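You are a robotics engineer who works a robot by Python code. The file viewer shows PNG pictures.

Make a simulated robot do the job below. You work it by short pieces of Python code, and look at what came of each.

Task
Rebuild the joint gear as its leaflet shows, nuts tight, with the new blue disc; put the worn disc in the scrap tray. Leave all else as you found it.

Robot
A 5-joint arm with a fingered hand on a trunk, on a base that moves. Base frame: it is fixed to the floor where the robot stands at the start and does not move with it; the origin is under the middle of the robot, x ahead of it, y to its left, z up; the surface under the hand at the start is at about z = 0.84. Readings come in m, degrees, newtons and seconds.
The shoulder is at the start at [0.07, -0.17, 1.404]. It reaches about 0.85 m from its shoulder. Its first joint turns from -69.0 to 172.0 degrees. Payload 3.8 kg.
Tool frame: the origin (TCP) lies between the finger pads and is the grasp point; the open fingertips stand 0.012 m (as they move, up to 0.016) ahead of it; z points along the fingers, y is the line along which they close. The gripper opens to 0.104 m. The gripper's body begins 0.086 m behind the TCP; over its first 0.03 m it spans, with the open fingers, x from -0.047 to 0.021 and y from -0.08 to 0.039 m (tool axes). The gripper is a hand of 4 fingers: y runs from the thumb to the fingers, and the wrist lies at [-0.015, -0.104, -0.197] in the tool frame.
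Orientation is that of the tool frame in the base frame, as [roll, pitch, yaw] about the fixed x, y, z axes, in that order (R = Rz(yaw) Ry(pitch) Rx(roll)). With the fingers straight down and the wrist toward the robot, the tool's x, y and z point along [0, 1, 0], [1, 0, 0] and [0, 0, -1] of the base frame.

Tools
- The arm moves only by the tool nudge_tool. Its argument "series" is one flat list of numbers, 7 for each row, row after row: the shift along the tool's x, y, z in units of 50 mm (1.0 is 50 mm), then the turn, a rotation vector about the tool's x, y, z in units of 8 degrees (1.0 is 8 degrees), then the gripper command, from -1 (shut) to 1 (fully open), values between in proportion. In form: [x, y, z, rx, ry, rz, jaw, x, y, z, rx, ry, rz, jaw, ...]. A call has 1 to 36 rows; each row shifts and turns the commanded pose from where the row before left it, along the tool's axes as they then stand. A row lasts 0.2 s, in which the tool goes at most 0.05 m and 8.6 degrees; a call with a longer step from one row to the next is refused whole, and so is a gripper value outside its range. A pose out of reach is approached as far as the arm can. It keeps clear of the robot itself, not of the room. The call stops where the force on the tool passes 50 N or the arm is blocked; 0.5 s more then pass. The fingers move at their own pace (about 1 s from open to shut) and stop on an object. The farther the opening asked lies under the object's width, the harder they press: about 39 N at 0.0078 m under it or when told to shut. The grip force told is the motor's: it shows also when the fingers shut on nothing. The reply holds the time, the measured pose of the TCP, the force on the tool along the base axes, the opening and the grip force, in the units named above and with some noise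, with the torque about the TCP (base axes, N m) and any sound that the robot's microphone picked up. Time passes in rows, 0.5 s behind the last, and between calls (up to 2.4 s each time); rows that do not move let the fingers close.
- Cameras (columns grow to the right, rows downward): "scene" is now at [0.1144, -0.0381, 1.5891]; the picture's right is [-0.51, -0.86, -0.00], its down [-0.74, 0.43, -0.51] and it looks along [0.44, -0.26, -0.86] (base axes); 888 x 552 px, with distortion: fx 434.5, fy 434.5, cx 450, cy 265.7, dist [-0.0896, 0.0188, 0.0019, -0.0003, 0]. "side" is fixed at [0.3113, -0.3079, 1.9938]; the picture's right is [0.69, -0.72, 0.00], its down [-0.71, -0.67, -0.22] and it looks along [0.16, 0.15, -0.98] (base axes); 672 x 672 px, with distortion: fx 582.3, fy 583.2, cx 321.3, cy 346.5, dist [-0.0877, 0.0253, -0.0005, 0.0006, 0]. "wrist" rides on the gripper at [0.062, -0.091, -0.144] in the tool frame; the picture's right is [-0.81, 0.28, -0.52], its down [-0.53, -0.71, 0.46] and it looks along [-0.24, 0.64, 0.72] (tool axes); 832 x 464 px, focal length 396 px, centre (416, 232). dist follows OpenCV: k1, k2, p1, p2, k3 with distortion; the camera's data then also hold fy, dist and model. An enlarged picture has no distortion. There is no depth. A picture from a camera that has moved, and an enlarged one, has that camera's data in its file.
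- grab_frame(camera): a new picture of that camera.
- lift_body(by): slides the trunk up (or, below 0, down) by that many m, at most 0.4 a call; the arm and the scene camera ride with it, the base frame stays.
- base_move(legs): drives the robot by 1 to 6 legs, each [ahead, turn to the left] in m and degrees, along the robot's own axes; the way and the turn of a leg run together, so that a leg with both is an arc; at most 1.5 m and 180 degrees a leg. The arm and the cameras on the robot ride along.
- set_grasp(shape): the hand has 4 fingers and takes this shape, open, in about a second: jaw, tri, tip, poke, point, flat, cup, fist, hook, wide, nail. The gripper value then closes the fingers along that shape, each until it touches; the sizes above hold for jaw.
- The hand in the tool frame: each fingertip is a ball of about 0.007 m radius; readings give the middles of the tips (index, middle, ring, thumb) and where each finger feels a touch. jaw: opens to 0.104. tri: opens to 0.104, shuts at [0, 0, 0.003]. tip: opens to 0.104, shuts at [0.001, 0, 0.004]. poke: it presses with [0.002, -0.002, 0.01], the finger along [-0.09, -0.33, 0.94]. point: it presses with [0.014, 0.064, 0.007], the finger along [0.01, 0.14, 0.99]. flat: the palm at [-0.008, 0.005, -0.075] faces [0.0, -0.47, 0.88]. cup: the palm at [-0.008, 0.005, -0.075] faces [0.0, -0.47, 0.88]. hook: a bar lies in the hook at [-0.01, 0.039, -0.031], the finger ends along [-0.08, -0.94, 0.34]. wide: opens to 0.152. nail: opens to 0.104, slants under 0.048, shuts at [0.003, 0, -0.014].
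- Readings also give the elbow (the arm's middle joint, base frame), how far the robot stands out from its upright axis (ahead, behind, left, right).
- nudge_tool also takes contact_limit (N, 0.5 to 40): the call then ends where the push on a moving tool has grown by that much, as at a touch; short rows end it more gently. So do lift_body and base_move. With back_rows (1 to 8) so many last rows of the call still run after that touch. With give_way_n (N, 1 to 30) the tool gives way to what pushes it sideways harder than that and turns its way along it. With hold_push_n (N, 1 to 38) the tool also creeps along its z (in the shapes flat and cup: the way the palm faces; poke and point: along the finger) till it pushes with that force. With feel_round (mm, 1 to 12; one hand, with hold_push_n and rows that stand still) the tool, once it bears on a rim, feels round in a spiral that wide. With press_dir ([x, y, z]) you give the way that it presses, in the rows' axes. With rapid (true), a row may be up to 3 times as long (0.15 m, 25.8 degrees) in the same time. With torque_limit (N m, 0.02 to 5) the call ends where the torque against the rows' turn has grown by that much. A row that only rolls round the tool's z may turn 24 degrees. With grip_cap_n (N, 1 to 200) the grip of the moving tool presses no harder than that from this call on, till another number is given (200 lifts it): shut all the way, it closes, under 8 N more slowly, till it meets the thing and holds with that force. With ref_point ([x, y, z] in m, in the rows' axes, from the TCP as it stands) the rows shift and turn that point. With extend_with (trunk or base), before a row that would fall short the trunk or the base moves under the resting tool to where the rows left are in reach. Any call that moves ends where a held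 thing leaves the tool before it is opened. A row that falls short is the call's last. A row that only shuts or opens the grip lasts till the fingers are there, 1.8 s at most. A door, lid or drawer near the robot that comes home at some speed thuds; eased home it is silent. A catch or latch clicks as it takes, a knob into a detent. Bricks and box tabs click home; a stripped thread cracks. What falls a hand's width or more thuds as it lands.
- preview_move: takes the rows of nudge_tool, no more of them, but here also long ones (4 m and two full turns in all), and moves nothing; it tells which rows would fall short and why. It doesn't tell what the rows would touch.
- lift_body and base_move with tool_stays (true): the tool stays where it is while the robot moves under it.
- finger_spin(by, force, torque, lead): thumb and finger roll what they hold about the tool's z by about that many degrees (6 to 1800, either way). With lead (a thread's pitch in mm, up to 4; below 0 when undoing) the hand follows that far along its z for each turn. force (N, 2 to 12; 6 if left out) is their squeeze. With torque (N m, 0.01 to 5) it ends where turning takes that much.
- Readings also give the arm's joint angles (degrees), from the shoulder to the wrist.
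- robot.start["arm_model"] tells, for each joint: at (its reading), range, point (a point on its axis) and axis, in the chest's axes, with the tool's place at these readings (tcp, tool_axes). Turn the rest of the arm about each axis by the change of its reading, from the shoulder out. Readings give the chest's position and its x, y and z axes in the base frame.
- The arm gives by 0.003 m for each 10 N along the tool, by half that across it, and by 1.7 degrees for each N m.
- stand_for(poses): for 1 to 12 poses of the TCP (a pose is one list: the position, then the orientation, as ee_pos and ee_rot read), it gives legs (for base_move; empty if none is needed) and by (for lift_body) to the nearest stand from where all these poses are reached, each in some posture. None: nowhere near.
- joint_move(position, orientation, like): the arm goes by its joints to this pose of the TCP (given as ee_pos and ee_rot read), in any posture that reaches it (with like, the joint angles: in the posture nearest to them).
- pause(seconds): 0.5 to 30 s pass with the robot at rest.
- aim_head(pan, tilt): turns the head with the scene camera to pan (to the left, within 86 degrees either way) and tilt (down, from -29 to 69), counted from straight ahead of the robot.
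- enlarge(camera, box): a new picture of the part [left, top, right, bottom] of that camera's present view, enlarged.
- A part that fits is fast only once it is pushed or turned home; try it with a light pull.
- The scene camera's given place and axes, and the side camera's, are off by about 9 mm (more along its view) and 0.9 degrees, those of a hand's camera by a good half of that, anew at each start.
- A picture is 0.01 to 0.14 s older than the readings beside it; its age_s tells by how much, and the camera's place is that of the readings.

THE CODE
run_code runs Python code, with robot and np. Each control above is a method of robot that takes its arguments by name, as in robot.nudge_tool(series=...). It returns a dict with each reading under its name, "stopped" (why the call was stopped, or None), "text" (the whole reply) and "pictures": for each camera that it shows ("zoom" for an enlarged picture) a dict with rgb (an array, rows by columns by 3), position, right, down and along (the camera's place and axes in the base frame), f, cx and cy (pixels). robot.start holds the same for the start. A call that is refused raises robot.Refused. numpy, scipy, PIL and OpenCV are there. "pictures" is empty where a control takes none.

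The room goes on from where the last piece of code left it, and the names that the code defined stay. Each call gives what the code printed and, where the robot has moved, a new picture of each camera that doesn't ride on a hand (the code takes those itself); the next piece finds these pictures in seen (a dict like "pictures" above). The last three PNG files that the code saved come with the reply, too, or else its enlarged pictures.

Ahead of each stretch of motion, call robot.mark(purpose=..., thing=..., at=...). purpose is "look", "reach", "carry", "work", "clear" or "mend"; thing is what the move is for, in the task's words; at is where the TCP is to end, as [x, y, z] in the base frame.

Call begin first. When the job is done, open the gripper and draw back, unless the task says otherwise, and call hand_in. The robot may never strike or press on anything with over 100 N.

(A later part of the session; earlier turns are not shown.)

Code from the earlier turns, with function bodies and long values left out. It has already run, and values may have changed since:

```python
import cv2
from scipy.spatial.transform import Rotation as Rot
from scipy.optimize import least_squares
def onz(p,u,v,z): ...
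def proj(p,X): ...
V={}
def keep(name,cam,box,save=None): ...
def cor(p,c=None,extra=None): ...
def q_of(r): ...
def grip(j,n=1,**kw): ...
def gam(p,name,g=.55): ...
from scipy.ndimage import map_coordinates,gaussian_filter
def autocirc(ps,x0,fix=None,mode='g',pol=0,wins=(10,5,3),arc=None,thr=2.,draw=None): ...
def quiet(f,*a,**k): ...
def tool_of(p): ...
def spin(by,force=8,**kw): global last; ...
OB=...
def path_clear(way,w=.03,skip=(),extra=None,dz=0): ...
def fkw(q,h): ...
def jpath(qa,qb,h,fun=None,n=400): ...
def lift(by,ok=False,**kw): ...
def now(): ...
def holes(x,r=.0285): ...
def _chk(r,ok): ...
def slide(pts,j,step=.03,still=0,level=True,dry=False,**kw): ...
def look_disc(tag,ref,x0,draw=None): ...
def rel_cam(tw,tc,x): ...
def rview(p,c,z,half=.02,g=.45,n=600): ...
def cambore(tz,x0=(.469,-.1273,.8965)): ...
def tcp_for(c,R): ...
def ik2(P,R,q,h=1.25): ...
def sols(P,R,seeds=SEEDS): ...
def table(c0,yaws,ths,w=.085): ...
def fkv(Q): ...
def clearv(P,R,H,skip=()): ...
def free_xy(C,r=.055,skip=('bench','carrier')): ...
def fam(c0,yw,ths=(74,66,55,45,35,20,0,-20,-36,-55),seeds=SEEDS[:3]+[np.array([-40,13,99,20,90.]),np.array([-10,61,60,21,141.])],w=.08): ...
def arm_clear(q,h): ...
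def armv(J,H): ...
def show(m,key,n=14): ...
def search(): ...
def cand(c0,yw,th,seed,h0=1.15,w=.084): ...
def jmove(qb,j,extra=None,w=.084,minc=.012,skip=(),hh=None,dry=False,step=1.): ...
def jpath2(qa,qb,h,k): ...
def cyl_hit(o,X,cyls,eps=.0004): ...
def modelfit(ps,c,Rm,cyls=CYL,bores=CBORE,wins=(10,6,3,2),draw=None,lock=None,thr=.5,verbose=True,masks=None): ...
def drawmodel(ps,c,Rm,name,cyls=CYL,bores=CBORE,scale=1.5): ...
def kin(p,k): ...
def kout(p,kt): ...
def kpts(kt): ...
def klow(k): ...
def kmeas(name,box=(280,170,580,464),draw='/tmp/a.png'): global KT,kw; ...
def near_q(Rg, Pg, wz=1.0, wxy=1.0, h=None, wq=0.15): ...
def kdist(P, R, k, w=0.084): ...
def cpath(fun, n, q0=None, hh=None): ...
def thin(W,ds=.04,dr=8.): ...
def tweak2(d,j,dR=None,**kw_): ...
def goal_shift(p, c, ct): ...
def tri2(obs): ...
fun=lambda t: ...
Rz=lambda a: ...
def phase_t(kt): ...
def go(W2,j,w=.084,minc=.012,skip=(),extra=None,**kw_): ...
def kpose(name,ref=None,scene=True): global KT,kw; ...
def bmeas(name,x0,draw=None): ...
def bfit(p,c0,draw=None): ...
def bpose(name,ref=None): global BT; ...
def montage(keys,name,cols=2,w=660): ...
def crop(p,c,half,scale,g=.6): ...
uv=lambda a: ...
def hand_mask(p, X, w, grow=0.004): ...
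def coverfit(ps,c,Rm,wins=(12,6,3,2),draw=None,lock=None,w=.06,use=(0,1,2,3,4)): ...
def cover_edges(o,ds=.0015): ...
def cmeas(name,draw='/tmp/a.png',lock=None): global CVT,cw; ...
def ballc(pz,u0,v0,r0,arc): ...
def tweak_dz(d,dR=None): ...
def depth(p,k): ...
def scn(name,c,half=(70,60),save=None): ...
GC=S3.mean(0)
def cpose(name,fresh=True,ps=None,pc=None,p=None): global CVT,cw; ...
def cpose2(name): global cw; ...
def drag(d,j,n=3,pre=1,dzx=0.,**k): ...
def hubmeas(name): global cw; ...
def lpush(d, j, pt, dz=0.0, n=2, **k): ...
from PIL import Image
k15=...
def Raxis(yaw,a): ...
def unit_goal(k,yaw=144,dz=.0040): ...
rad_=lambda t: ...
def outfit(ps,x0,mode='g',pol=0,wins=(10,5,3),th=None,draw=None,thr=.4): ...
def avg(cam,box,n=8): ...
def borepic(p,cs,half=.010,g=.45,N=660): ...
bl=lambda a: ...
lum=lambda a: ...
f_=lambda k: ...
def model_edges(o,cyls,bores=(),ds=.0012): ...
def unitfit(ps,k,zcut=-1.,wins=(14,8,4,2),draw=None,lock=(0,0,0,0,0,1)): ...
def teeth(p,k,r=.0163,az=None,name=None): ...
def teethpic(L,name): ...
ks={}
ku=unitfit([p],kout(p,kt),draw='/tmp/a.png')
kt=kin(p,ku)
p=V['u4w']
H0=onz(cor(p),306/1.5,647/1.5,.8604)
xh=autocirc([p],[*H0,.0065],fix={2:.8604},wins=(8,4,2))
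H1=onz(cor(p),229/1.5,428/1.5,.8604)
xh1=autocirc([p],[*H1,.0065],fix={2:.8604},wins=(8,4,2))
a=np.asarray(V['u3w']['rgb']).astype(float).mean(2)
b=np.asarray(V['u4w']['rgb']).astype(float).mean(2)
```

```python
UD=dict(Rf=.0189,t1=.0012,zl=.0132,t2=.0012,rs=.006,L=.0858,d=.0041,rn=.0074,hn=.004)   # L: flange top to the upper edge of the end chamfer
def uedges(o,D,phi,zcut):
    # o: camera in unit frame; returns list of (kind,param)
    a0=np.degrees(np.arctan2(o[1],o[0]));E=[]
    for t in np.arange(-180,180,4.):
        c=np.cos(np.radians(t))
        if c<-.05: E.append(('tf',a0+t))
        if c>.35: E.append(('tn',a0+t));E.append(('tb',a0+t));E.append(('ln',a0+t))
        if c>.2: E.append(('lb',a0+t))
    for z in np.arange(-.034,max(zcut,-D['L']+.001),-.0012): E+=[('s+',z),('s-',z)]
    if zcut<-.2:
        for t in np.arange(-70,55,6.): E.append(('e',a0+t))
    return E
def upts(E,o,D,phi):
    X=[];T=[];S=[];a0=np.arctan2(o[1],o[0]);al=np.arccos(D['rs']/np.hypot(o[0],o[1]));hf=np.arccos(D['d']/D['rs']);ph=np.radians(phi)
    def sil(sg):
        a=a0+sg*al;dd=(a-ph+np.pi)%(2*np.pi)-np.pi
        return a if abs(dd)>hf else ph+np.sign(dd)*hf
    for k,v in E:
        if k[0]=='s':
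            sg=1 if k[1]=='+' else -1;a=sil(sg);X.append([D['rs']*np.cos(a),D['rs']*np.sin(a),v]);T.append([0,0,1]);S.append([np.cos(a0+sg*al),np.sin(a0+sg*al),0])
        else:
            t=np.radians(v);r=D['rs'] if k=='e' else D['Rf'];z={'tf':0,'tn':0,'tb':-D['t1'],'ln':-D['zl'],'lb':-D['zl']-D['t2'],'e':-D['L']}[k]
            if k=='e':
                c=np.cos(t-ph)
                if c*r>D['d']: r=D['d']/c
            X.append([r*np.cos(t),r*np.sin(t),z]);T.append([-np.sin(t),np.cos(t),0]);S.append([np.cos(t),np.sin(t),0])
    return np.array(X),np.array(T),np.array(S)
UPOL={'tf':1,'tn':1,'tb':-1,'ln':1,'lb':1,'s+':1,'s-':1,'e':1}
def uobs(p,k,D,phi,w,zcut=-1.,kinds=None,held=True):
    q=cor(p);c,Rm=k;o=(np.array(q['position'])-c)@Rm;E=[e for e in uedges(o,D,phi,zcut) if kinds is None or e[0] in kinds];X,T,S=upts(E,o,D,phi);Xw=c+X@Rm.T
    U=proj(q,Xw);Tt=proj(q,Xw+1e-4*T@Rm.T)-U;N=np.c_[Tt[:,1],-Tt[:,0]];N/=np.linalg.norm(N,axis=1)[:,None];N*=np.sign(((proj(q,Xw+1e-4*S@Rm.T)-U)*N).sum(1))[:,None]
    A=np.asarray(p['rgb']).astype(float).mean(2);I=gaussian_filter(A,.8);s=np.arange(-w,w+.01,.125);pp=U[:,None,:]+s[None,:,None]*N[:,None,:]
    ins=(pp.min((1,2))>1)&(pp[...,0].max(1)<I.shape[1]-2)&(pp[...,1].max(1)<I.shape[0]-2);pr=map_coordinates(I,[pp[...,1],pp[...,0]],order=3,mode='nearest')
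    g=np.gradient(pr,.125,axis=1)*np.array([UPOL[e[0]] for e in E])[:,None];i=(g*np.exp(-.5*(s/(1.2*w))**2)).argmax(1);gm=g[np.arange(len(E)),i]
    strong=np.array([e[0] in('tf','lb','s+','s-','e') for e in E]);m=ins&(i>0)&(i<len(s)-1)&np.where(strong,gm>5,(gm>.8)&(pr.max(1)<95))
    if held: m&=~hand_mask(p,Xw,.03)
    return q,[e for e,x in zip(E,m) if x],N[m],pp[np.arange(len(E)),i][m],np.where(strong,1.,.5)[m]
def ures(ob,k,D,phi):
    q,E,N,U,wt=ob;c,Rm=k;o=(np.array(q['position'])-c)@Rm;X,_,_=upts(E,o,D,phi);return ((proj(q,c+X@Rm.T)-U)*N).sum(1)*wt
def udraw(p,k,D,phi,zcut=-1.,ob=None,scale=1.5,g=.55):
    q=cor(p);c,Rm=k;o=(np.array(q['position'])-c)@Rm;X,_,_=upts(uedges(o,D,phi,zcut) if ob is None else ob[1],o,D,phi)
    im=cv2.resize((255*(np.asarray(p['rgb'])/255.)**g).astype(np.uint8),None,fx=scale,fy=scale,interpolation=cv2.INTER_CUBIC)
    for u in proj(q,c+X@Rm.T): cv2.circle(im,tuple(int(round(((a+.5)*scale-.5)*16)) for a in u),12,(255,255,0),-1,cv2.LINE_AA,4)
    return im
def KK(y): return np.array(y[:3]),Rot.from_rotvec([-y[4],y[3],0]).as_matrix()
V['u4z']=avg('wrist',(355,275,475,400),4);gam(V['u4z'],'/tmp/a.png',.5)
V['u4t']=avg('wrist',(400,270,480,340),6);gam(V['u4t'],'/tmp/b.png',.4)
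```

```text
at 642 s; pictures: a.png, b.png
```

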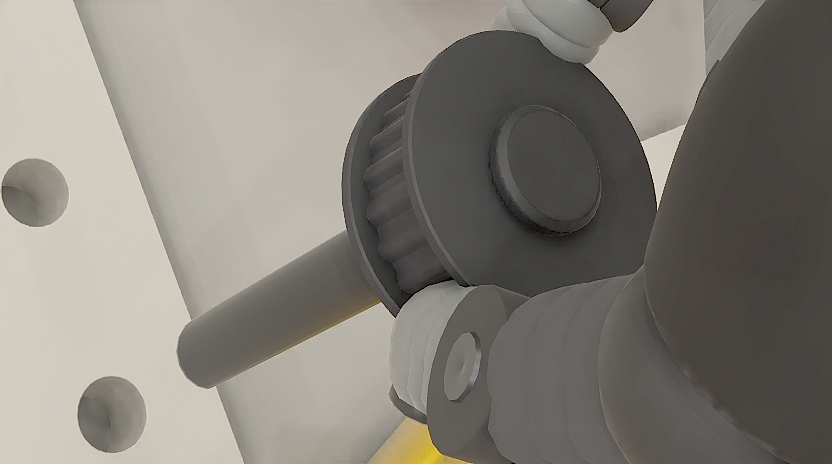

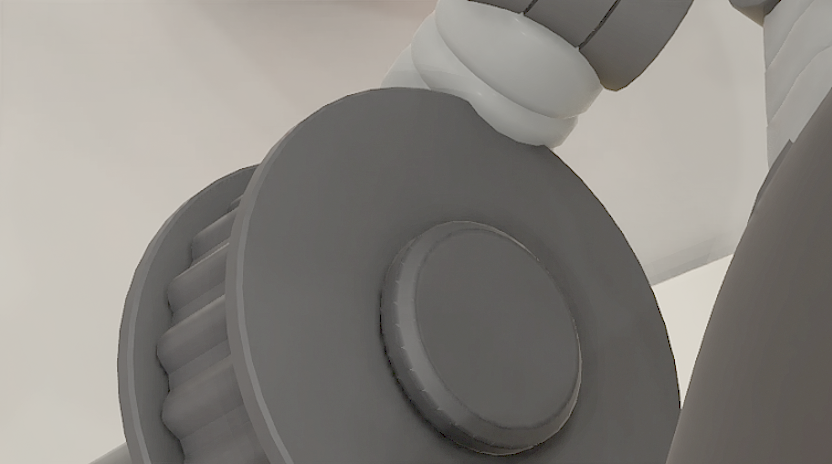

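```python
def fitU(ps,y0,D,phi,zcut=-1.,wins=(10,5,2.5,1.5),freeD=(),fixtilt=False,held=True,kinds=None,verbose=True,extra=None):
    y=np.array(y0,float);D=dict(D)
    for w in wins:
        obs=[uobs(p,KK(y),D,phi,w,zcut,kinds,held and p['cam']=='wrist') for p in ps]
        def f(x):
            D2=dict(D,**dict(zip(freeD,x[5:])));return np.concatenate([ures(o,KK(x),D2,phi) for o in obs]+[(x[3:5]-y0[3:5])*(1e4 if fixtilt else 1.)]+([extra(x,D2)] if extra else []))
        s=least_squares(f,np.r_[y,[D[k] for k in freeD]],x_scale=[.001]*3+[.02]*2+[.001]*len(freeD),loss='cauchy',f_scale=.12*w+.2);y=s.x[:5];D.update(zip(freeD,s.x[5:]))
    k=KK(y);end=k[0]-k[1][:,2]*D['L']
    if verbose:
        r=np.concatenate([ures(o,k,D,phi) for o in obs]);kd=np.array([e[0] for o in obs for e in o[1]])
        print('   unit',k[0].round(4),'lean deg',np.degrees(y[3:]).round(2),'end',end.round(4),{a:round(D[a],5) for a in freeD},{a:(int((kd==a).sum()),round(float(np.median(r[kd==a])),2),round(float(np.median(np.abs(r[kd==a]))),2)) for a in UPOL if (kd==a).any()})
    return y,D,obs
ims=[]
for kk in ('w19_hub','u2w','u1w'):
    k0_=unitfit([V[kk]],ks['u2w'],-.066)
    y,D,obs=fitU([V[kk]],np.r_[k0_[0],0,0],UD,-57,zcut=-.066,wins=(14,8,4,2,1.5),freeD=('t1','zl','t2','rs'),fixtilt=True,held=False);ims.append(udraw(V[kk],KK(y),D,-57,ob=obs[0]))
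Image.fromarray(np.vstack(ims[:2])).save('/tmp/a.png')
```

```text
model [ 0.4459 -0.4551  0.9346] axis [-0.033 -0.013  0.999] psi 2.0 pin0 az -0.0 inl 145 / 154 tool [-0.0002  0.0004 -0.0053] axis_t [-0.019  0.005 -1.   ]
   unit [ 0.4485 -0.4545  0.9326] lean deg [ 0. -0.] end [ 0.4485 -0.4545  0.8468] {'t1': np.float64(0.00053), 'zl': np.float64(0.0163), 't2': np.float64(-7e-05), 'rs': np.float64(0.00584)} {'tf': (43, 0.03, 0.27), 'tn': (22, 0.24, 0.3), 'tb': (27, 0.02, 0.1), 'ln': (17, -0.06, 0.23), 'lb': (33, -0.19, 0.34), 's+': (22, 0.04, 0.04), 's-': (21, -0.07, 0.08)}
   model [ 0.447  -0.4538  0.9346] axis [-0.042 -0.02   0.999] psi 2.7 pin0 az -0.0 inl 138 / 146 tool [ 0.     -0.0012 -0.0025] axis_t [-0.006  0.001 -1.   ]
   unit [ 0.4497 -0.4529  0.9325] lean deg [ 0. -0.] end [ 0.4497 -0.4529  0.8467] {'t1': np.float64(0.00063), 'zl': np.float64(0.01408), 't2': np.float64(0.00228), 'rs': np.float64(0.00586)} {'tf': (43, -0.01, 0.25), 'tn': (22, 0.13, 0.16), 'tb': (29, 0.01, 0.07), 'ln': (27, 0.03, 0.09), 'lb': (27, 0.01, 0.16), 's+': (22, -0.03, 0.03), 's-': (20, 0.02, 0.02)}
   model [ 0.447  -0.455   0.9348] axis [-0.051 -0.023  0.998] psi 3.2 pin0 az -0.0 inl 131 / 135 tool [ 0.0025 -0.001   0.0452] axis_t [-0.003 -0.004 -1.   ]
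   unit [ 0.4489 -0.4544  0.9331] lean deg [ 0. -0.] end [ 0.4489 -0.4544  0.8473] {'t1': np.float64(0.0017), 'zl': np.float64(0.01345), 't2': np.float64(0.00227), 'rs': np.float64(0.00589)} {'tf': (43, 0.02, 0.1), 'tn': (26, 0.6, 0.6), 'tb': (24, 0.0, 0.1), 'ln': (27, -0.0, 0.1), 'lb': (34, -0.02, 0.1), 's+': (15, 0.55, 0.55), 's-': (14, -0.11, 0.11)}
at 642 s; pictures: a.png
```

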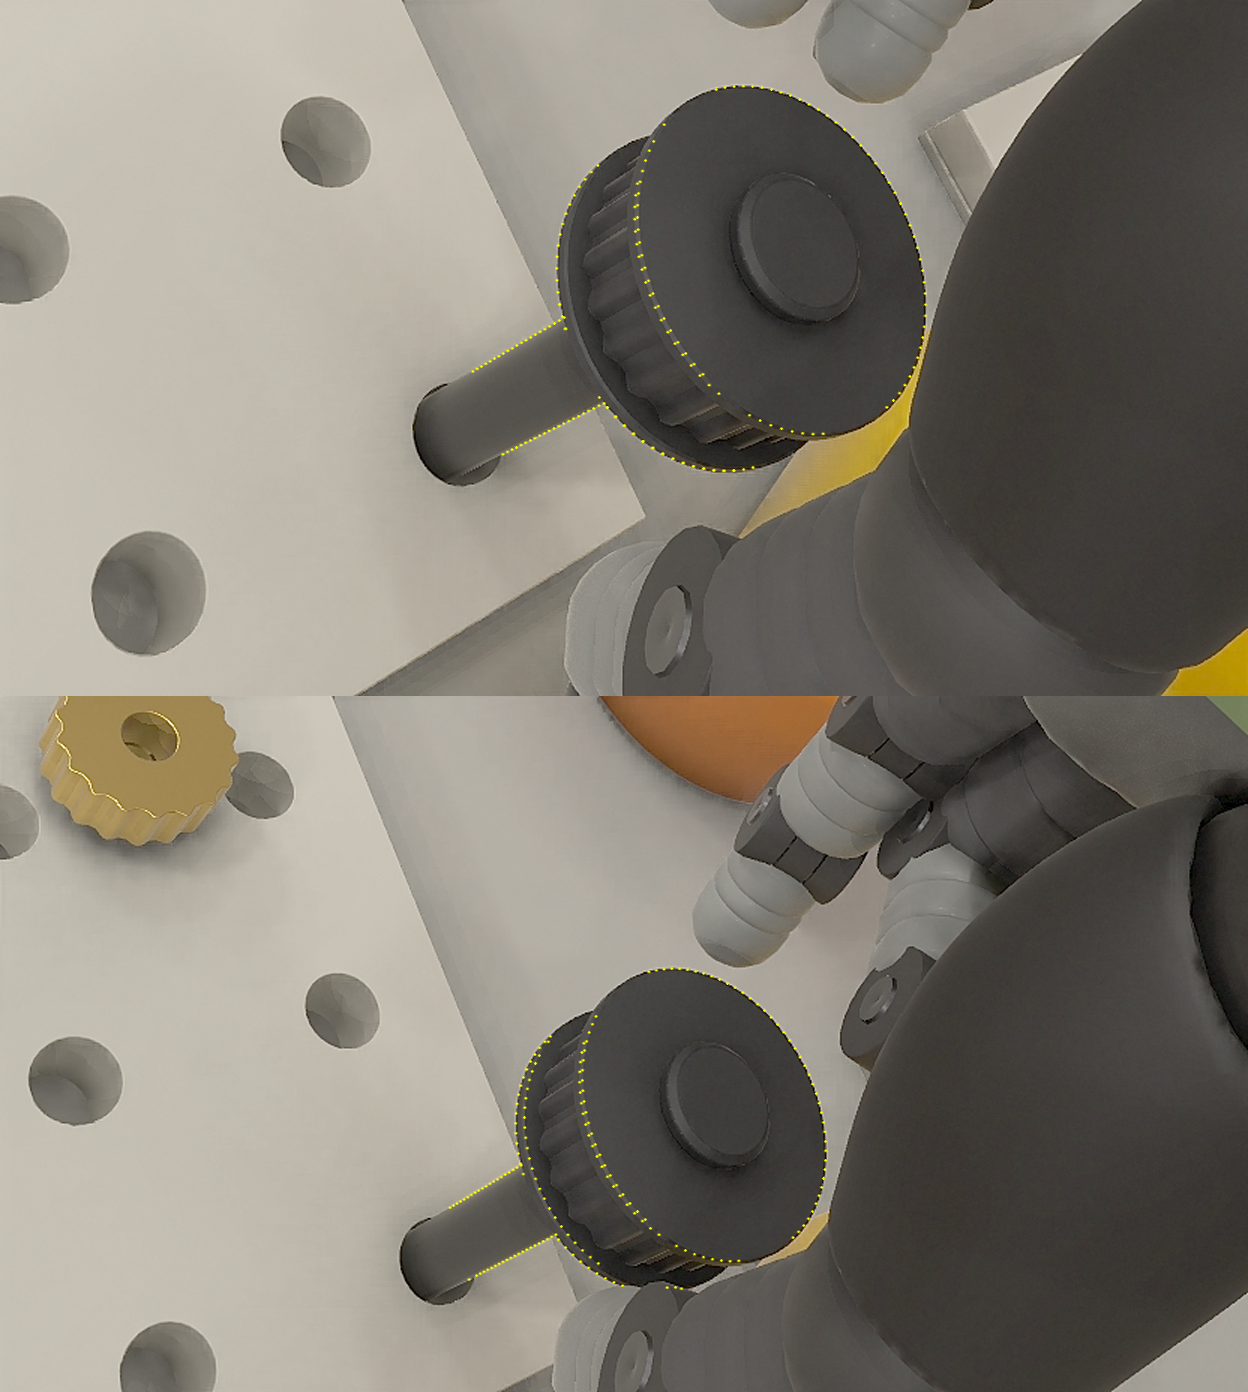

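```python
ST=('tf','lb','s+','s-','e')
for kk,c0 in (('s0_gear',None),('c0_gear',None)):
    p=V[kk];p.setdefault('cam','side' if kk[0]=='s' else 'scene')
x0_=autocirc([V['s0_gear']],[*GC,.935,.0189],fix={2:.935},pol=1,wins=(10,5,2),arc=(-30,130));print(((x0_[:2]-GC)*1000).round(2))
ims=[]
for kk in ('w19_hub','u2w','u1w'):
    k0_=quiet(unitfit,[V[kk]],ks['u2w'],-.066)
    D=dict(UD,zl=.015)
    y,D,obs=fitU([V[kk]],np.r_[k0_[0],0,0],D,-57,zcut=-.066,wins=(14,8,4,2),freeD=('zl','rs'),fixtilt=True,held=False,kinds=ST)
    y,D,obs=fitU([V[kk]],y,D,-57,zcut=-.066,wins=(2.5,2,1.5),freeD=('t1','zl','t2','rs'),fixtilt=True,held=False);ims.append(udraw(V[kk],KK(y),D,-57,ob=obs[0]))
    y2,D2,obs=fitU([V[kk]],y,D,-57,zcut=-.066,wins=(2,1.5),freeD=('t1','zl','t2','rs'),fixtilt=False,held=False)
    x1=quiet(autocirc,[V[kk]],xh1,fix={2:.8604,3:xh1[3]},wins=(14,8,4,2));print(kk,'top rel hole',((y[:2]-(xh[:2]+x1[:2]-xh1[:2]))*1000).round(2),((y2[:2]-(xh[:2]+x1[:2]-xh1[:2]))*1000).round(2))
Image.fromarray(np.vstack(ims[:2])).save('/tmp/a.png')
```

```text
circ [ 0.4691 -0.1309  0.935   0.019 ] inliers 117 / 120
[-0.    0.04]
   unit [ 0.4473 -0.4548  0.9337] lean deg [ 0. -0.] end [ 0.4473 -0.4547  0.8479] {'zl': np.float64(0.0143), 'rs': np.float64(0.0058)} {'tf': (43, -0.01, 0.13), 'lb': (33, 0.02, 0.22), 's+': (22, 0.42, 0.48), 's-': (21, -0.23, 0.23)}
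   unit [ 0.447  -0.4548  0.934 ] lean deg [ 0. -0.] end [ 0.447  -0.4548  0.8482] {'t1': np.float64(0.00136), 'zl': np.float64(0.01403), 't2': np.float64(0.00129), 'rs': np.float64(0.00581)} {'tf': (43, 0.0, 0.12), 'tn': (10, -0.06, 0.08), 'tb': (31, -0.01, 0.07), 'ln': (13, -0.0, 0.1), 'lb': (33, -0.0, 0.22), 's+': (22, 0.69, 0.69), 's-': (21, -0.1, 0.23)}
   unit [ 0.447  -0.4549  0.934 ] lean deg [ 0.09 -0.17] end [ 0.4469 -0.4546  0.8482] {'t1': np.float64(0.00139), 'zl': np.float64(0.01398), 't2': np.float64(0.00134), 'rs': np.float64(0.00573)} {'tf': (43, -0.01, 0.05), 'tn': (10, -0.1, 0.13), 'tb': (31, -0.01, 0.09), 'ln': (13, 0.0, 0.06), 'lb': (33, -0.0, 0.09), 's+': (23, 0.02, 0.09), 's-': (21, 0.02, 0.05)}
w19_hub top rel hole [0.4  0.46] [0.41 0.39]
   unit [ 0.4486 -0.4532  0.9335] lean deg [ 0. -0.] end [ 0.4486 -0.4532  0.8477] {'zl': np.float64(0.01449), 'rs': np.float64(0.0058)} {'tf': (43, 0.01, 0.13), 'lb': (27, 0.0, 0.12), 's+': (22, 0.11, 0.11), 's-': (20, -0.13, 0.13)}
   unit [ 0.4495 -0.453   0.9326] lean deg [ 0. -0.] end [ 0.4495 -0.453   0.8468] {'t1': np.float64(0.00206), 'zl': np.float64(0.01628), 't2': np.float64(0.0), 'rs': np.float64(0.00585)} {'tf': (43, 0.07, 0.27), 'tn': (23, 0.18, 0.23), 'tb': (30, -0.01, 0.12), 'ln': (14, 0.0, 0.08), 'lb': (27, 0.01, 0.19), 's+': (22, 0.08, 0.08), 's-': (20, 0.02, 0.02)}
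   unit [ 0.4486 -0.4533  0.9337] lean deg [0.83 0.08] end [ 0.4474 -0.4534  0.8479] {'t1': np.float64(0.00209), 'zl': np.float64(0.01584), 't2': np.float64(-0.0), 'rs': np.float64(0.00574)} {'tf': (43, -0.01, 0.07), 'tn': (28, 0.01, 0.06), 'tb': (30, -0.01, 0.1), 'ln': (15, -0.01, 0.05), 'lb': (26, 0.01, 0.07), 's+': (23, -0.03, 0.06), 's-': (21, 0.01, 0.02)}
u2w top rel hole [1.89 1.01] [1.02 0.66]
code287:15: RuntimeWarning: invalid value encountered in arccos
  X=[];T=[];S=[];a0=np.arctan2(o[1],o[0]);al=np.arccos(D['rs']/np.hypot(o[0],o[1]));hf=np.arccos(D['d']/D['rs']);ph=np.radians(phi)
   unit [ 0.4485 -0.4544  0.9335] lean deg [ 0. -0.] end [ 0.4485 -0.4544  0.8477] {'zl': np.float64(0.01422), 'rs': np.float64(0.00583)} {'tf': (43, -0.01, 0.11), 'lb': (34, 0.01, 0.09), 's+': (17, 0.5, 0.5), 's-': (15, -0.13, 0.13)}
   unit [ 0.4489 -0.4544  0.9331] lean deg [ 0. -0.] end [ 0.4489 -0.4544  0.8473] {'t1': np.float64(0.00177), 'zl': np.float64(0.01344), 't2': np.float64(0.00227), 'rs': np.float64(0.00589)} {'tf': (43, 0.02, 0.1), 'tn': (26, 0.61, 0.61), 'tb': (31, -0.01, 0.1), 'ln': (27, 0.01, 0.11), 'lb': (34, -0.01, 0.1), 's+': (15, 0.59, 0.59), 's-': (14, -0.09, 0.09)}
   unit [ 0.4489 -0.4544  0.9333] lean deg [1.17 0.07] end [ 0.4472 -0.4545  0.8475] {'t1': np.float64(0.00232), 'zl': np.float64(0.01363), 't2': np.float64(0.00212), 'rs': np.float64(0.00568)} {'tf': (43, -0.02, 0.04), 'tn': (25, 0.01, 0.07), 'tb': (30, -0.03, 0.1), 'ln': (28, 0.01, 0.09), 'lb': (34, 0.02, 0.1), 's+': (18, -0.01, 0.14), 's-': (16, 0.03, 0.05)}
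u1w top rel hole [1.1 0.7] [1.18 0.65]
at 642 s; pictures: a.png
```

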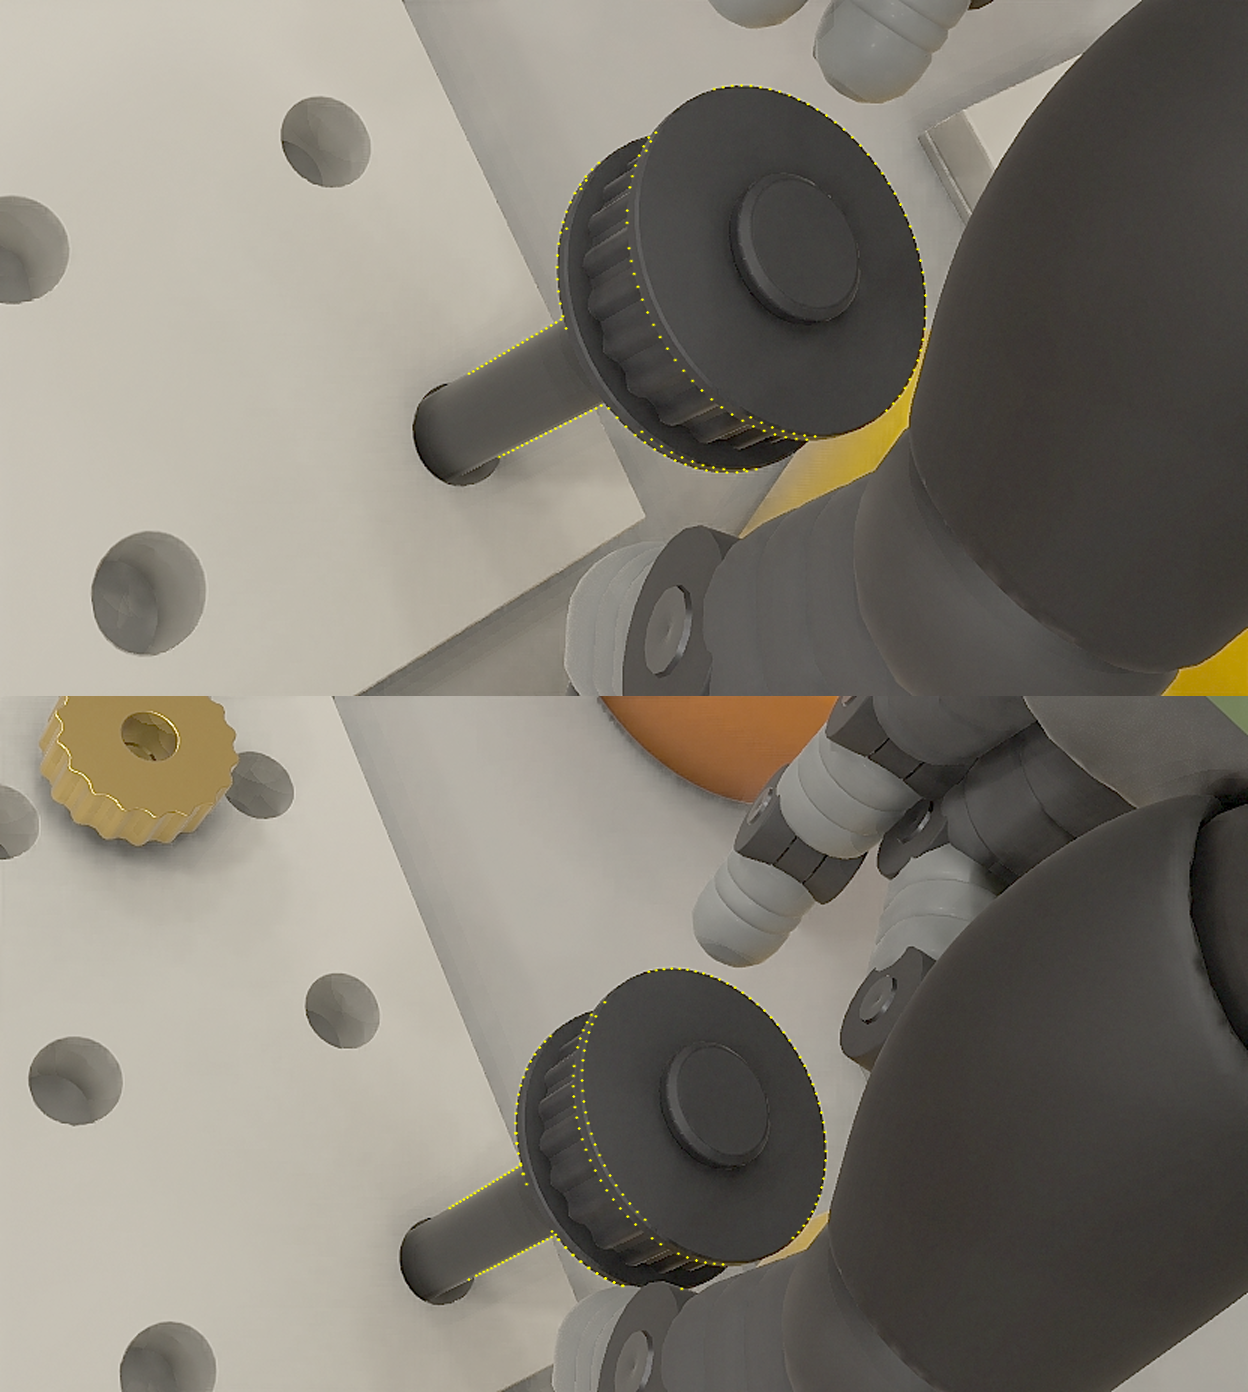

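```python
UD.update(t1=.0014,zl=.0140,t2=.0013,rs=.00578)
import warnings;warnings.filterwarnings('ignore')
ims=[]
for kk,phi in (('u4z',-57),('u4w',-57),('w16_sh',-57),('w15_sh',-77)):
    p=V[kk]
    k0_=kout(p,kt) if kk[0]=='u' else kout(p,kin(V['w15_sh'],k15))
    y=np.r_[k0_[0]+[.001,.0005,-.0007],(0,0) if kk!='w15_sh' else (.07,-.02)]
    y,D,obs=fitU([p],y,UD,phi,wins=(20,12,6,3),freeD=('L',),kinds=ST)
    y,D,obs=fitU([p],y,D,phi,wins=(2.5,2,1.5),freeD=('L',));ims.append(udraw(p,KK(y),D,phi,ob=obs[0]));print(kk,kin(p,KK(y))[0],kin(p,KK(y))[1][:,2])
Image.fromarray(np.vstack([ims[0],ims[3]])).save('/tmp/a.png')
```

```text
unit [ 0.4486 -0.454   0.9944] lean deg [ 0.79 -0.01] end [ 0.4474 -0.4539  0.9047] {'L': np.float64(0.08969)} {'tf': (8, 0.06, 0.2), 'lb': (17, 0.15, 0.32), 's+': (36, -0.01, 0.04), 's-': (42, -0.26, 0.39), 'e': (21, 0.02, 0.15)}
   unit [ 0.4486 -0.454   0.9943] lean deg [ 0.6  -0.06] end [ 0.4477 -0.4539  0.9041] {'L': np.float64(0.09021)} {'tf': (8, 0.08, 0.11), 'tn': (4, -0.06, 0.09), 'tb': (15, -0.05, 0.06), 'ln': (1, -0.7, 0.7), 'lb': (17, 0.23, 0.23), 's+': (36, -0.01, 0.01), 's-': (40, -0.26, 0.26), 'e': (21, 0.01, 0.14)}
u4z [-0.0015 -0.0003 -0.0048] [-0.0374  0.0468 -0.9982]
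   unit [ 0.4488 -0.4538  0.994 ] lean deg [ 0.53 -0.05] end [ 0.448  -0.4537  0.9035] {'L': np.float64(0.09054)} {'tf': (7, 0.05, 0.09), 'lb': (17, 0.06, 0.13), 's+': (37, -0.0, 0.03), 's-': (42, -0.14, 0.14), 'e': (21, -0.01, 0.14)}
   unit [ 0.4488 -0.4538  0.994 ] lean deg [ 0.66 -0.01] end [ 0.4478 -0.4538  0.9039] {'L': np.float64(0.09019)} {'tf': (7, 0.03, 0.11), 'tn': (13, 0.86, 0.86), 'tb': (15, -0.12, 0.12), 'ln': (1, -0.67, 0.67), 'lb': (17, 0.1, 0.16), 's+': (36, -0.02, 0.03), 's-': (42, -0.15, 0.15), 'e': (21, 0.0, 0.13)}
u4w [-0.0016 -0.0001 -0.0045] [-0.0377  0.048  -0.9981]
   unit [ 0.4481 -0.4511  0.9726] lean deg [-0.28 -0.43] end [ 0.4486 -0.4504  0.8808] {'L': np.float64(0.09185)} {'tf': (3, -0.06, 0.06), 'lb': (17, 0.0, 0.13), 's+': (37, -0.01, 0.01), 's-': (42, -0.12, 0.13), 'e': (21, -0.0, 0.13)}
   unit [ 0.4481 -0.4511  0.9727] lean deg [-0.08 -0.41] end [ 0.4482 -0.4505  0.8814] {'L': np.float64(0.09128)} {'tf': (3, -0.1, 0.1), 'tn': (4, 0.05, 0.12), 'tb': (18, 0.05, 0.07), 'ln': (2, -0.63, 0.63), 'lb': (17, 0.0, 0.13), 's+': (36, 0.02, 0.02), 's-': (41, -0.01, 0.13), 'e': (21, 0.0, 0.14)}
w16_sh [-0.0022  0.0019 -0.0039] [-0.0372  0.0297 -0.9989]
   unit [ 0.4695 -0.131   1.0568] lean deg [ 1.89 -0.45] end [ 0.4664 -0.1303  0.9647] {'L': np.float64(0.09206)} {'tf': (3, -0.11, 0.11), 'lb': (15, 0.03, 0.15), 's+': (36, 0.0, 0.02), 's-': (41, -0.11, 0.25), 'e': (21, 0.01, 0.15)}
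   unit [ 0.4695 -0.131   1.0568] lean deg [ 2.11 -0.48] end [ 0.4661 -0.1302  0.9653] {'L': np.float64(0.09149)} {'tf': (3, -0.13, 0.13), 'tn': (6, -0.12, 0.32), 'tb': (14, 0.1, 0.11), 'ln': (5, -0.17, 0.2), 'lb': (15, 0.01, 0.13), 's+': (36, -0.0, 0.01), 's-': (43, 0.01, 0.23), 'e': (21, 0.01, 0.13)}
w15_sh [-0.0021  0.002  -0.0038] [-0.0253  0.0252 -0.9994]
at 642 s; pictures: a.png
```

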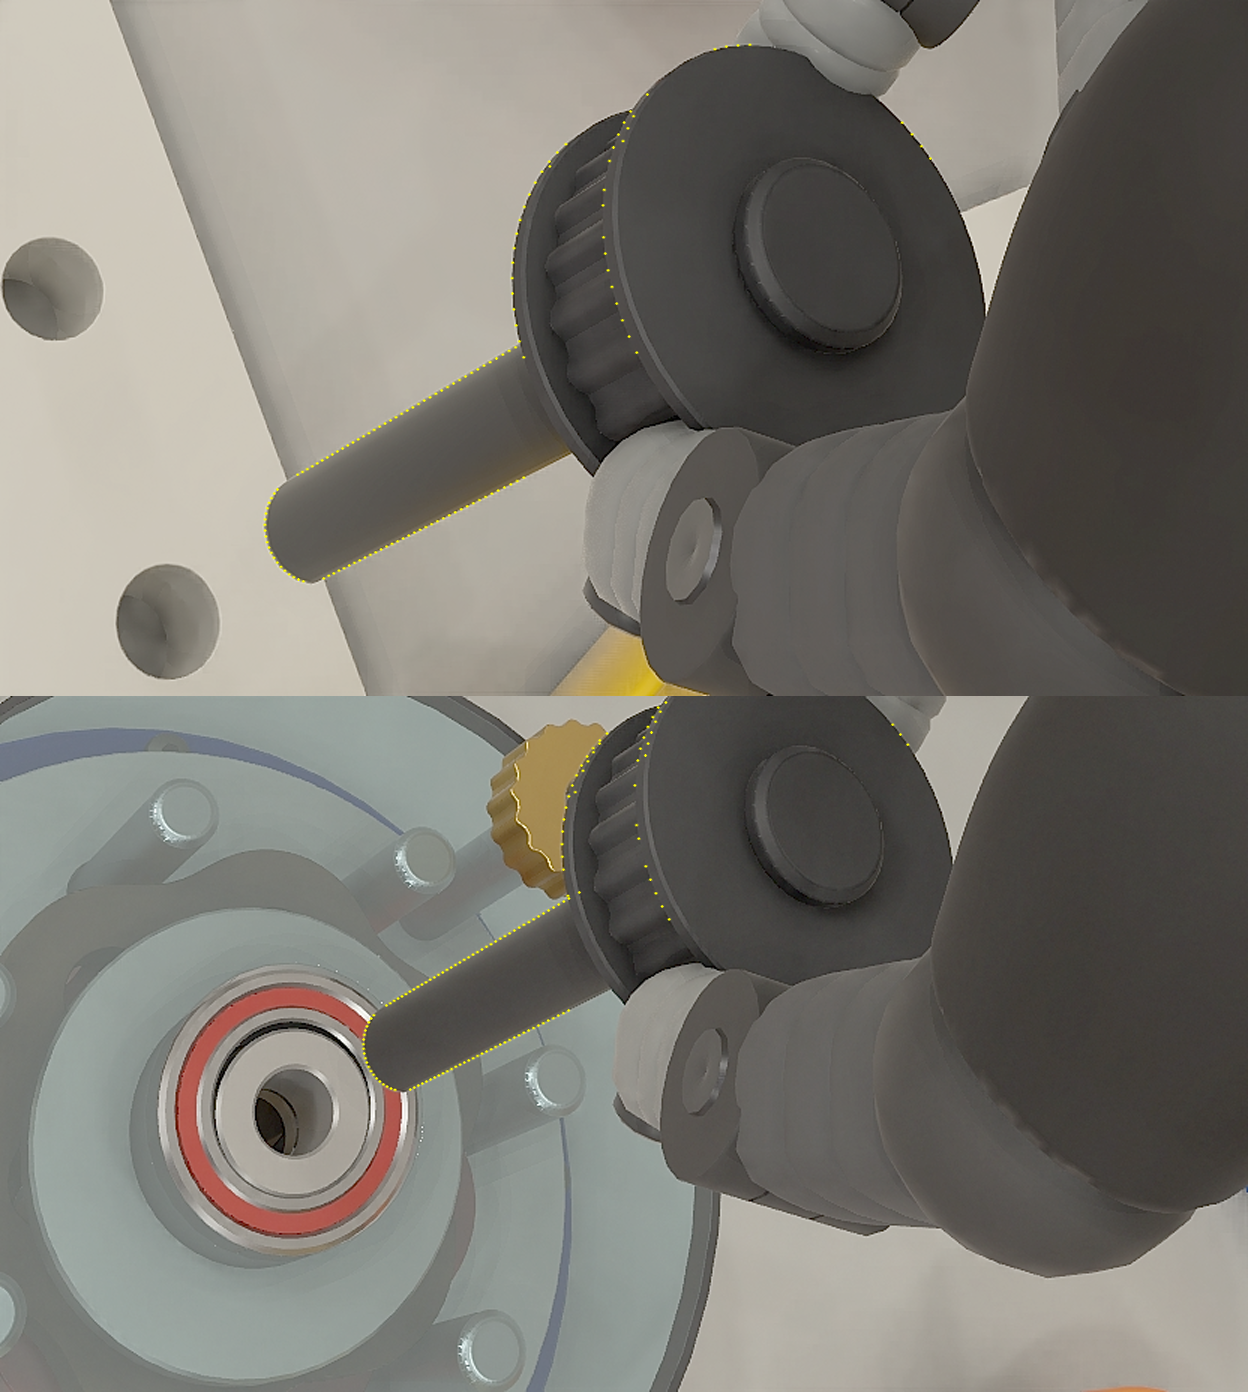

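```python
_hm=hand_mask
def hand_mask(p,X,w,grow=None): return _hm(p,X,w,HG[0] if grow is None else grow)
HG=[-.002]
def heldU(p,y=None,phi=-77,zcut=-1.,freeD=(),draw=None,wins=(10,5,3),ps=()):
    if y is None:
        k=kout(p,kt);y=np.r_[k[0],k[1][0,2],k[1][1,2]]
    y,D,obs=fitU([p,*ps],y,UD,phi,zcut,wins=wins,freeD=freeD,kinds=ST,verbose=False)
    y,D,obs=fitU([p,*ps],y,D,phi,zcut,wins=(2.5,2,1.5),freeD=freeD)
    k=kin(p,KK(y));print('     in tool',k[0].round(4),k[1][:,2].round(4),'end',(k[0]-k[1][:,2]*D['L']).round(4))
    if draw: Image.fromarray(np.vstack([udraw(q,KK(y),D,phi,ob=o) for q,o in zip([p,*ps],obs)]) if not ps else udraw(p,KK(y),D,phi,ob=obs[0])).save(draw)
    return y,D
UD['L']=.0905
for kk in ('u4z','u4w'):
    y,D=heldU(V[kk],np.r_[.4486,-.454,.9943,.01,0],-57,freeD=('L',),draw='/tmp/a.png' if kk=='u4z' else None)
y,D=heldU(V['w16_sh'],np.r_[.4481,-.4511,.9727,0,-.007],-57,freeD=('L',))
y,D=heldU(V['w15_sh'],np.r_[.4695,-.131,1.0568,.036,-.008],-77,freeD=('L',))
y,D=heldU(V['u3w'],np.r_[.4482,-.4545,.9335,0,0],-57,zcut=-.066)
y,D=heldU(V['u4z'],np.r_[.4486,-.454,.9943,.01,0],-57);kt=kin(V['u4z'],KK(y))
```

```text
unit [ 0.4486 -0.454   0.9943] lean deg [ 0.58 -0.07] end [ 0.4477 -0.4539  0.904 ] {'L': np.float64(0.09028)} {'tf': (26, 0.01, 0.11), 'tn': (4, -0.06, 0.09), 'tb': (19, -0.04, 0.05), 'ln': (1, 0.11, 0.11), 'lb': (19, 0.1, 0.15), 's+': (44, -0.0, 0.0), 's-': (41, -0.27, 0.35), 'e': (21, 0.0, 0.13)}
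     in tool [-0.0015 -0.0003 -0.0048] [-0.0371  0.0463 -0.9982] end [ 0.0018 -0.0045  0.0854]
   unit [ 0.4488 -0.4539  0.9941] lean deg [ 0.52 -0.09] end [ 0.4479 -0.4537  0.9036] {'L': np.float64(0.0905)} {'tf': (26, 0.02, 0.1), 'tn': (6, 0.02, 0.54), 'tb': (19, 0.01, 0.04), 'ln': (1, -0.67, 0.67), 'lb': (19, 0.04, 0.08), 's+': (43, -0.02, 0.03), 's-': (42, -0.16, 0.16), 'e': (21, 0.02, 0.13)}
     in tool [-0.0016 -0.0002 -0.0046] [-0.0365  0.0456 -0.9983] end [ 0.0017 -0.0043  0.0858]
   unit [ 0.4481 -0.4511  0.9728] lean deg [-0.11 -0.43] end [ 0.4482 -0.4505  0.8815] {'L': np.float64(0.0913)} {'tf': (15, -0.01, 0.01), 'tn': (6, 0.07, 0.21), 'tb': (21, 0.08, 0.08), 'ln': (3, -0.63, 0.63), 'lb': (19, -0.09, 0.13), 's+': (43, 0.01, 0.01), 's-': (41, -0.01, 0.13), 'e': (21, -0.01, 0.14)}
     in tool [-0.0022  0.0019 -0.004 ] [-0.037   0.0291 -0.9989] end [ 0.0012 -0.0008  0.0872]
   unit [ 0.4694 -0.131   1.0568] lean deg [ 2.1  -0.49] end [ 0.4661 -0.1302  0.9654] {'L': np.float64(0.09147)} {'tf': (15, -0.0, 0.13), 'tn': (8, -0.11, 0.29), 'tb': (17, 0.1, 0.1), 'ln': (6, -0.12, 0.21), 'lb': (17, -0.01, 0.13), 's+': (44, 0.0, 0.0), 's-': (43, 0.01, 0.23), 'e': (21, 0.0, 0.13)}
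     in tool [-0.0021  0.0019 -0.0039] [-0.0254  0.0248 -0.9994] end [ 0.0002 -0.0004  0.0875]
   unit [ 0.4475 -0.4547  0.9337] lean deg [-0.03 -0.18] end [ 0.4475 -0.4544  0.8432] {} {'tf': (30, 0.02, 0.06), 'tn': (5, -0.18, 0.18), 'tb': (21, 0.08, 0.08), 'ln': (1, -0.69, 0.69), 'lb': (19, -0.0, 0.12), 's+': (24, -0.0, 0.0), 's-': (21, -0.01, 0.01)}
     in tool [-0.0015 -0.0003 -0.0041] [-0.0326  0.0378 -0.9988] end [ 0.0014 -0.0037  0.0863]
   unit [ 0.4486 -0.454   0.9943] lean deg [ 0.51 -0.09] end [ 0.4478 -0.4538  0.9038] {} {'tf': (26, -0.0, 0.12), 'tn': (5, -0.06, 0.06), 'tb': (19, 0.01, 0.07), 'ln': (2, -0.25, 0.31), 'lb': (19, 0.12, 0.13), 's+': (44, 0.0, 0.0), 's-': (41, -0.25, 0.38), 'e': (21, 0.11, 0.14)}
     in tool [-0.0016 -0.0003 -0.0047] [-0.0363  0.0453 -0.9983] end [ 0.0017 -0.0044  0.0856]
at 642 s; pictures: a.png
```

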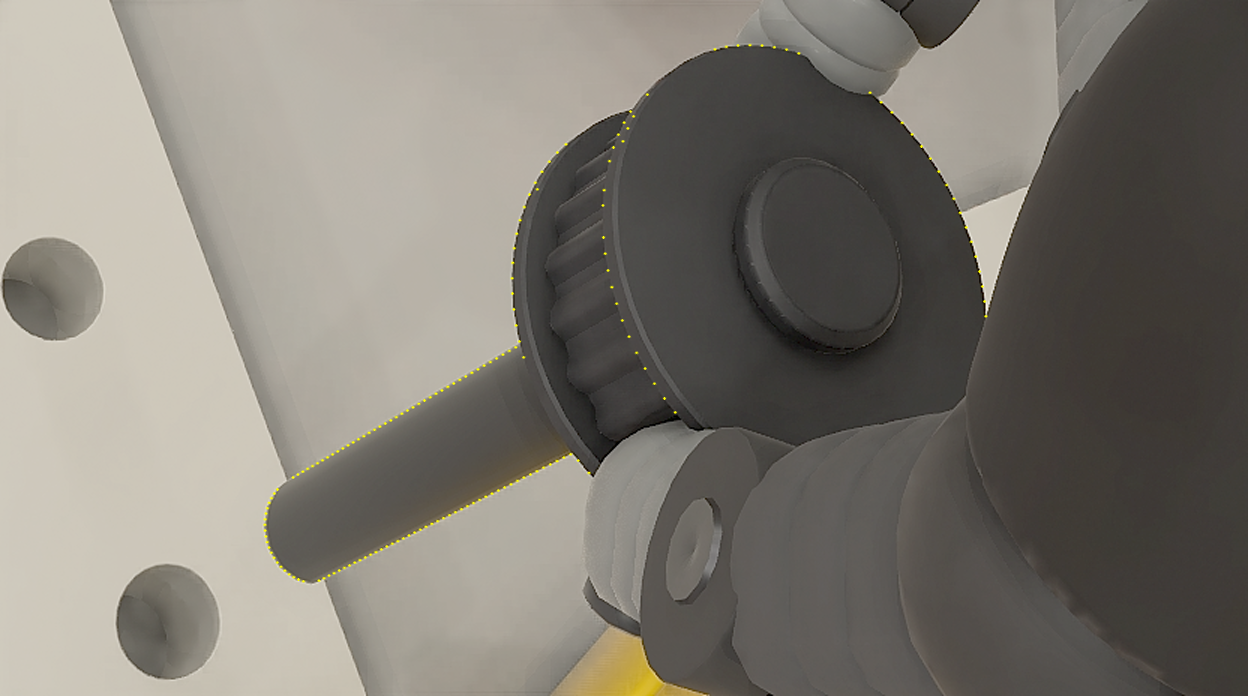

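```python
UD['L']=.0907
def right_up(R,kt):
    a=R@kt[1][:,2];return Rot.align_vectors([[0,0,1.]],[a])[0].as_matrix()@R
Rg=Rz(-20)@right_up(tool_of(V['u4z'])[1],kt)
BORE_C=GC+np.array([-.0023,-.0021])
Pg=np.r_[BORE_C,.9183+.006+UD['L']]-Rg@kt[0]
qg,hg,e=ik2(Pg,Rg,np.array([-53,90,125,-32,86.]),1.43);print(Pg,qg.round(1),hg,e,Rot.from_matrix(Rg).as_euler('xyz',degrees=True))
ex=np.array([np.r_[kt[0]-kt[1][:,2]*s,.007] for s in (.03,.05,.07,.086)]+[np.r_[kt[0]-kt[1][:,2]*.007,.02]])
W=jpath(q_of(last),qg,last['chest position'][2]);print(path_clear(W,.03,extra=ex),np.array([w[0] for w in W]).round(3))
```

```text
[ 0.4665 -0.1316  1.0102] [-50.5  82.5 126.2 -35.1  78. ] 1.432008330516507 2.6311639477438184e-13 [177.4      2.0798 124.1885]
{'gear': -0.003, 'ring': 0.027, 'rack': 0.033, 'studC': 0.031} [[ 0.447 -0.452  0.992]
 [ 0.464 -0.417  0.982]
 [ 0.478 -0.381  0.977]
 [ 0.489 -0.343  0.976]
 [ 0.496 -0.304  0.979]
 [ 0.498 -0.265  0.986]
 [ 0.497 -0.228  0.998]
 [ 0.491 -0.192  1.014]
 [ 0.48  -0.159  1.035]
 [ 0.466 -0.132  1.058]]
at 642 s; pictures: none, as the robot has not moved
```

```python
h=last['chest position'][2];q0=q_of(last);P0,R0=fkw(q0,h)
def curve(cx,cy,dyaw,n=25):
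    rv=Rot.from_matrix(Rg@R0.T).as_rotvec()
    def fun(t):
        xy=(1-t)**2*P0[:2]+2*t*(1-t)*np.array([cx,cy])+t*t*Pg[:2]
        return np.r_[xy,.8],Rz(4*t*(1-t)*dyaw)@Rot.from_rotvec(rv*t).as_matrix()@R0
    W,Hs,Q=cpath(fun,n,q0);return [(w[0]+[0,0,h-hs],w[1]) for w,hs in zip(W,Hs)],Q
for cx,cy,dy in ((.50,-.28,0),(.54,-.25,0),(.54,-.25,8),(.57,-.22,0),(.57,-.22,8),(.54,-.2,-5)):
    try:
        W,Q=curve(cx,cy,dy);print(cx,cy,dy,path_clear(W,.03,extra=ex),round(min(w[0][2] for w in W),3),len(thin(W)))
    except Exception as e: print(cx,cy,dy,'fail',e)
```

```text
0.5 -0.28 0 {'gear': -0.007, 'nutC': 0.038, 'rack': 0.02, 'bench': 0.035, 'plate': 0.035, 'studC': 0.018} 0.963 10
0.54 -0.25 0 {'gear': -0.006, 'ring': 0.027, 'rack': 0.029, 'studC': 0.033} 0.974 10
0.54 -0.25 8 {'gear': -0.005, 'ring': 0.03, 'rack': 0.036, 'studC': 0.033} 0.984 10
0.57 -0.22 0 {'gear': 0.003, 'ring': 0.02, 'rack': 0.033} 0.979 11
0.57 -0.22 8 {'gear': 0.004, 'ring': 0.026, 'rack': 0.038} 0.987 10
0.54 -0.2 -5 {'gear': -0.005, 'ring': 0.03, 'rack': 0.023, 'bench': 0.038, 'studC': 0.038} 0.967 11
at 642 s; pictures: none, as the robot has not moved
```

```python
def curve3(c1,c2,dyaw,n=25):
    rv=Rot.from_matrix(Rg@R0.T).as_rotvec();c1,c2=np.array(c1),np.array(c2)
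    def fun(t):
        xy=(1-t)**3*P0[:2]+3*t*(1-t)**2*c1+3*t*t*(1-t)*c2+t**3*Pg[:2]
        return np.r_[xy,.8],Rz(4*t*(1-t)*dyaw)@Rot.from_rotvec(rv*t).as_matrix()@R0
    W,Hs,Q=cpath(fun,n,q0);return [(w[0]+[0,0,h-hs],w[1]) for w,hs in zip(W,Hs)],Q
for c1,c2,dy in (((.5,-.36),(.6,-.16),5),((.52,-.34),(.62,-.15),5),((.52,-.34),(.62,-.15),0),((.52,-.34),(.62,-.12),5),((.54,-.33),(.64,-.14),5),((.52,-.34),(.6,-.12),8),((.52,-.34),(.62,-.15),12)):
    try:
        W,Q=curve3(c1,c2,dy);print(c1,c2,dy,path_clear(W,.03,extra=ex),round(min(w[0][2] for w in W),3),len(thin(W)),Q.min(0).round(),Q.max(0).round())
    except Exception as e: print(c1,c2,dy,'fail',e)
```

```text
(0.5, -0.36) (0.6, -0.16) 5 {'gear': 0.021, 'ring': 0.021, 'rack': 0.037} 0.986 11 [-57.  72.  55. -35.  51.] [-51.  89. 126.  50.  80.]
(0.52, -0.34) (0.62, -0.15) 5 {'gear': 0.034, 'ring': 0.024, 'rack': 0.039} 0.989 12 [-57.  72.  55. -35.  51.] [-51.  92. 126.  50.  82.]
(0.52, -0.34) (0.62, -0.15) 0 {'gear': 0.033, 'ring': 0.018, 'rack': 0.036} 0.984 12 [-57.  72.  55. -35.  51.] [-50.  91. 126.  50.  84.]
(0.52, -0.34) (0.62, -0.12) 5 {'gear': 0.036, 'ring': 0.024, 'rack': 0.039} 0.988 12 [-57.  72.  55. -35.  51.] [-50.  94. 126.  50.  84.]
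(0.54, -0.33) (0.64, -0.14) 5 {'ring': 0.028} 0.991 12 [-57.  72.  55. -35.  51.] [-50.  94. 126.  50.  85.]
(0.52, -0.34) (0.6, -0.12) 8 {'gear': 0.029, 'ring': 0.026} 0.99 11 [-57.  72.  55. -35.  51.] [-51.  92. 126.  50.  82.]
(0.52, -0.34) (0.62, -0.15) 12 {'gear': 0.035, 'ring': 0.033} 0.992 11 [-57.  72.  55. -35.  51.] [-51.  92. 126.  50.  81.]
at 642 s; pictures: none, as the robot has not moved
```

```python
W,Q=curve3((.52,-.34),(.61,-.15),10,n=61);W=thin(W,ds=.035)
go(W,-1,w=.03,extra=ex,grip_cap_n=12)
p=keep('u5w','wrist',(300,210,540,400));y,D=heldU(p,draw='/tmp/a.png');kt=kin(p,KK(y))
gam(scn('u5c',[*GC,.96],(75,62)),'/tmp/b.png',.7)
```

```text
path 12 {'gear': 0.031, 'ring': 0.03} end [ 0.4665 -0.1316  1.0578]
clock: 645.1 | ee_pos: [0.4691, -0.1321, 1.0579] | ee_rot: [177.6, 2.0, 124.2] | wrist_force: [0.0, -0.4, -1.0] | moment: [0.04, -0.03, 0.0] | finger_gap: 0.0275 | grasp_force: 12.1 | fingertips: [[-0.0001, 0.0197, 0.004], [-0.0087, -0.004, -0.0586], [-0.0249, -0.0042, -0.0637], [-0.0001, -0.0224, 0.0034]] | touch: [[0.0006, 0.0157, 0.0025], -, -, [-0.0006, -0.018, 0.0011]] | joint angles: [-50.6, 83.1, 0.0, 125.9, 0.0, -34.7, 78.5] | joints allow a turn about the tool's z of: [0.0, 0.0] | chest position: [0.0006, -0.0007, 1.4797]
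   unit [ 0.4684 -0.1358  1.0615] lean deg [ 0.02 -0.89] end [ 0.4684 -0.1344  0.9709] {} {'tf': (25, -0.0, 0.1), 'tn': (6, -0.03, 0.19), 'tb': (19, 0.02, 0.08), 'ln': (3, -0.56, 0.56), 'lb': (18, 0.01, 0.11), 's+': (44, 0.0, 0.11), 's-': (41, -0.13, 0.13), 'e': (21, -0.0, 0.12)}
     in tool [-0.0016 -0.0002 -0.0046] [-0.0495  0.0341 -0.9982] end [ 0.0029 -0.0033  0.0859]
at 645 s; pictures: scene, side, a.png, b.png
```

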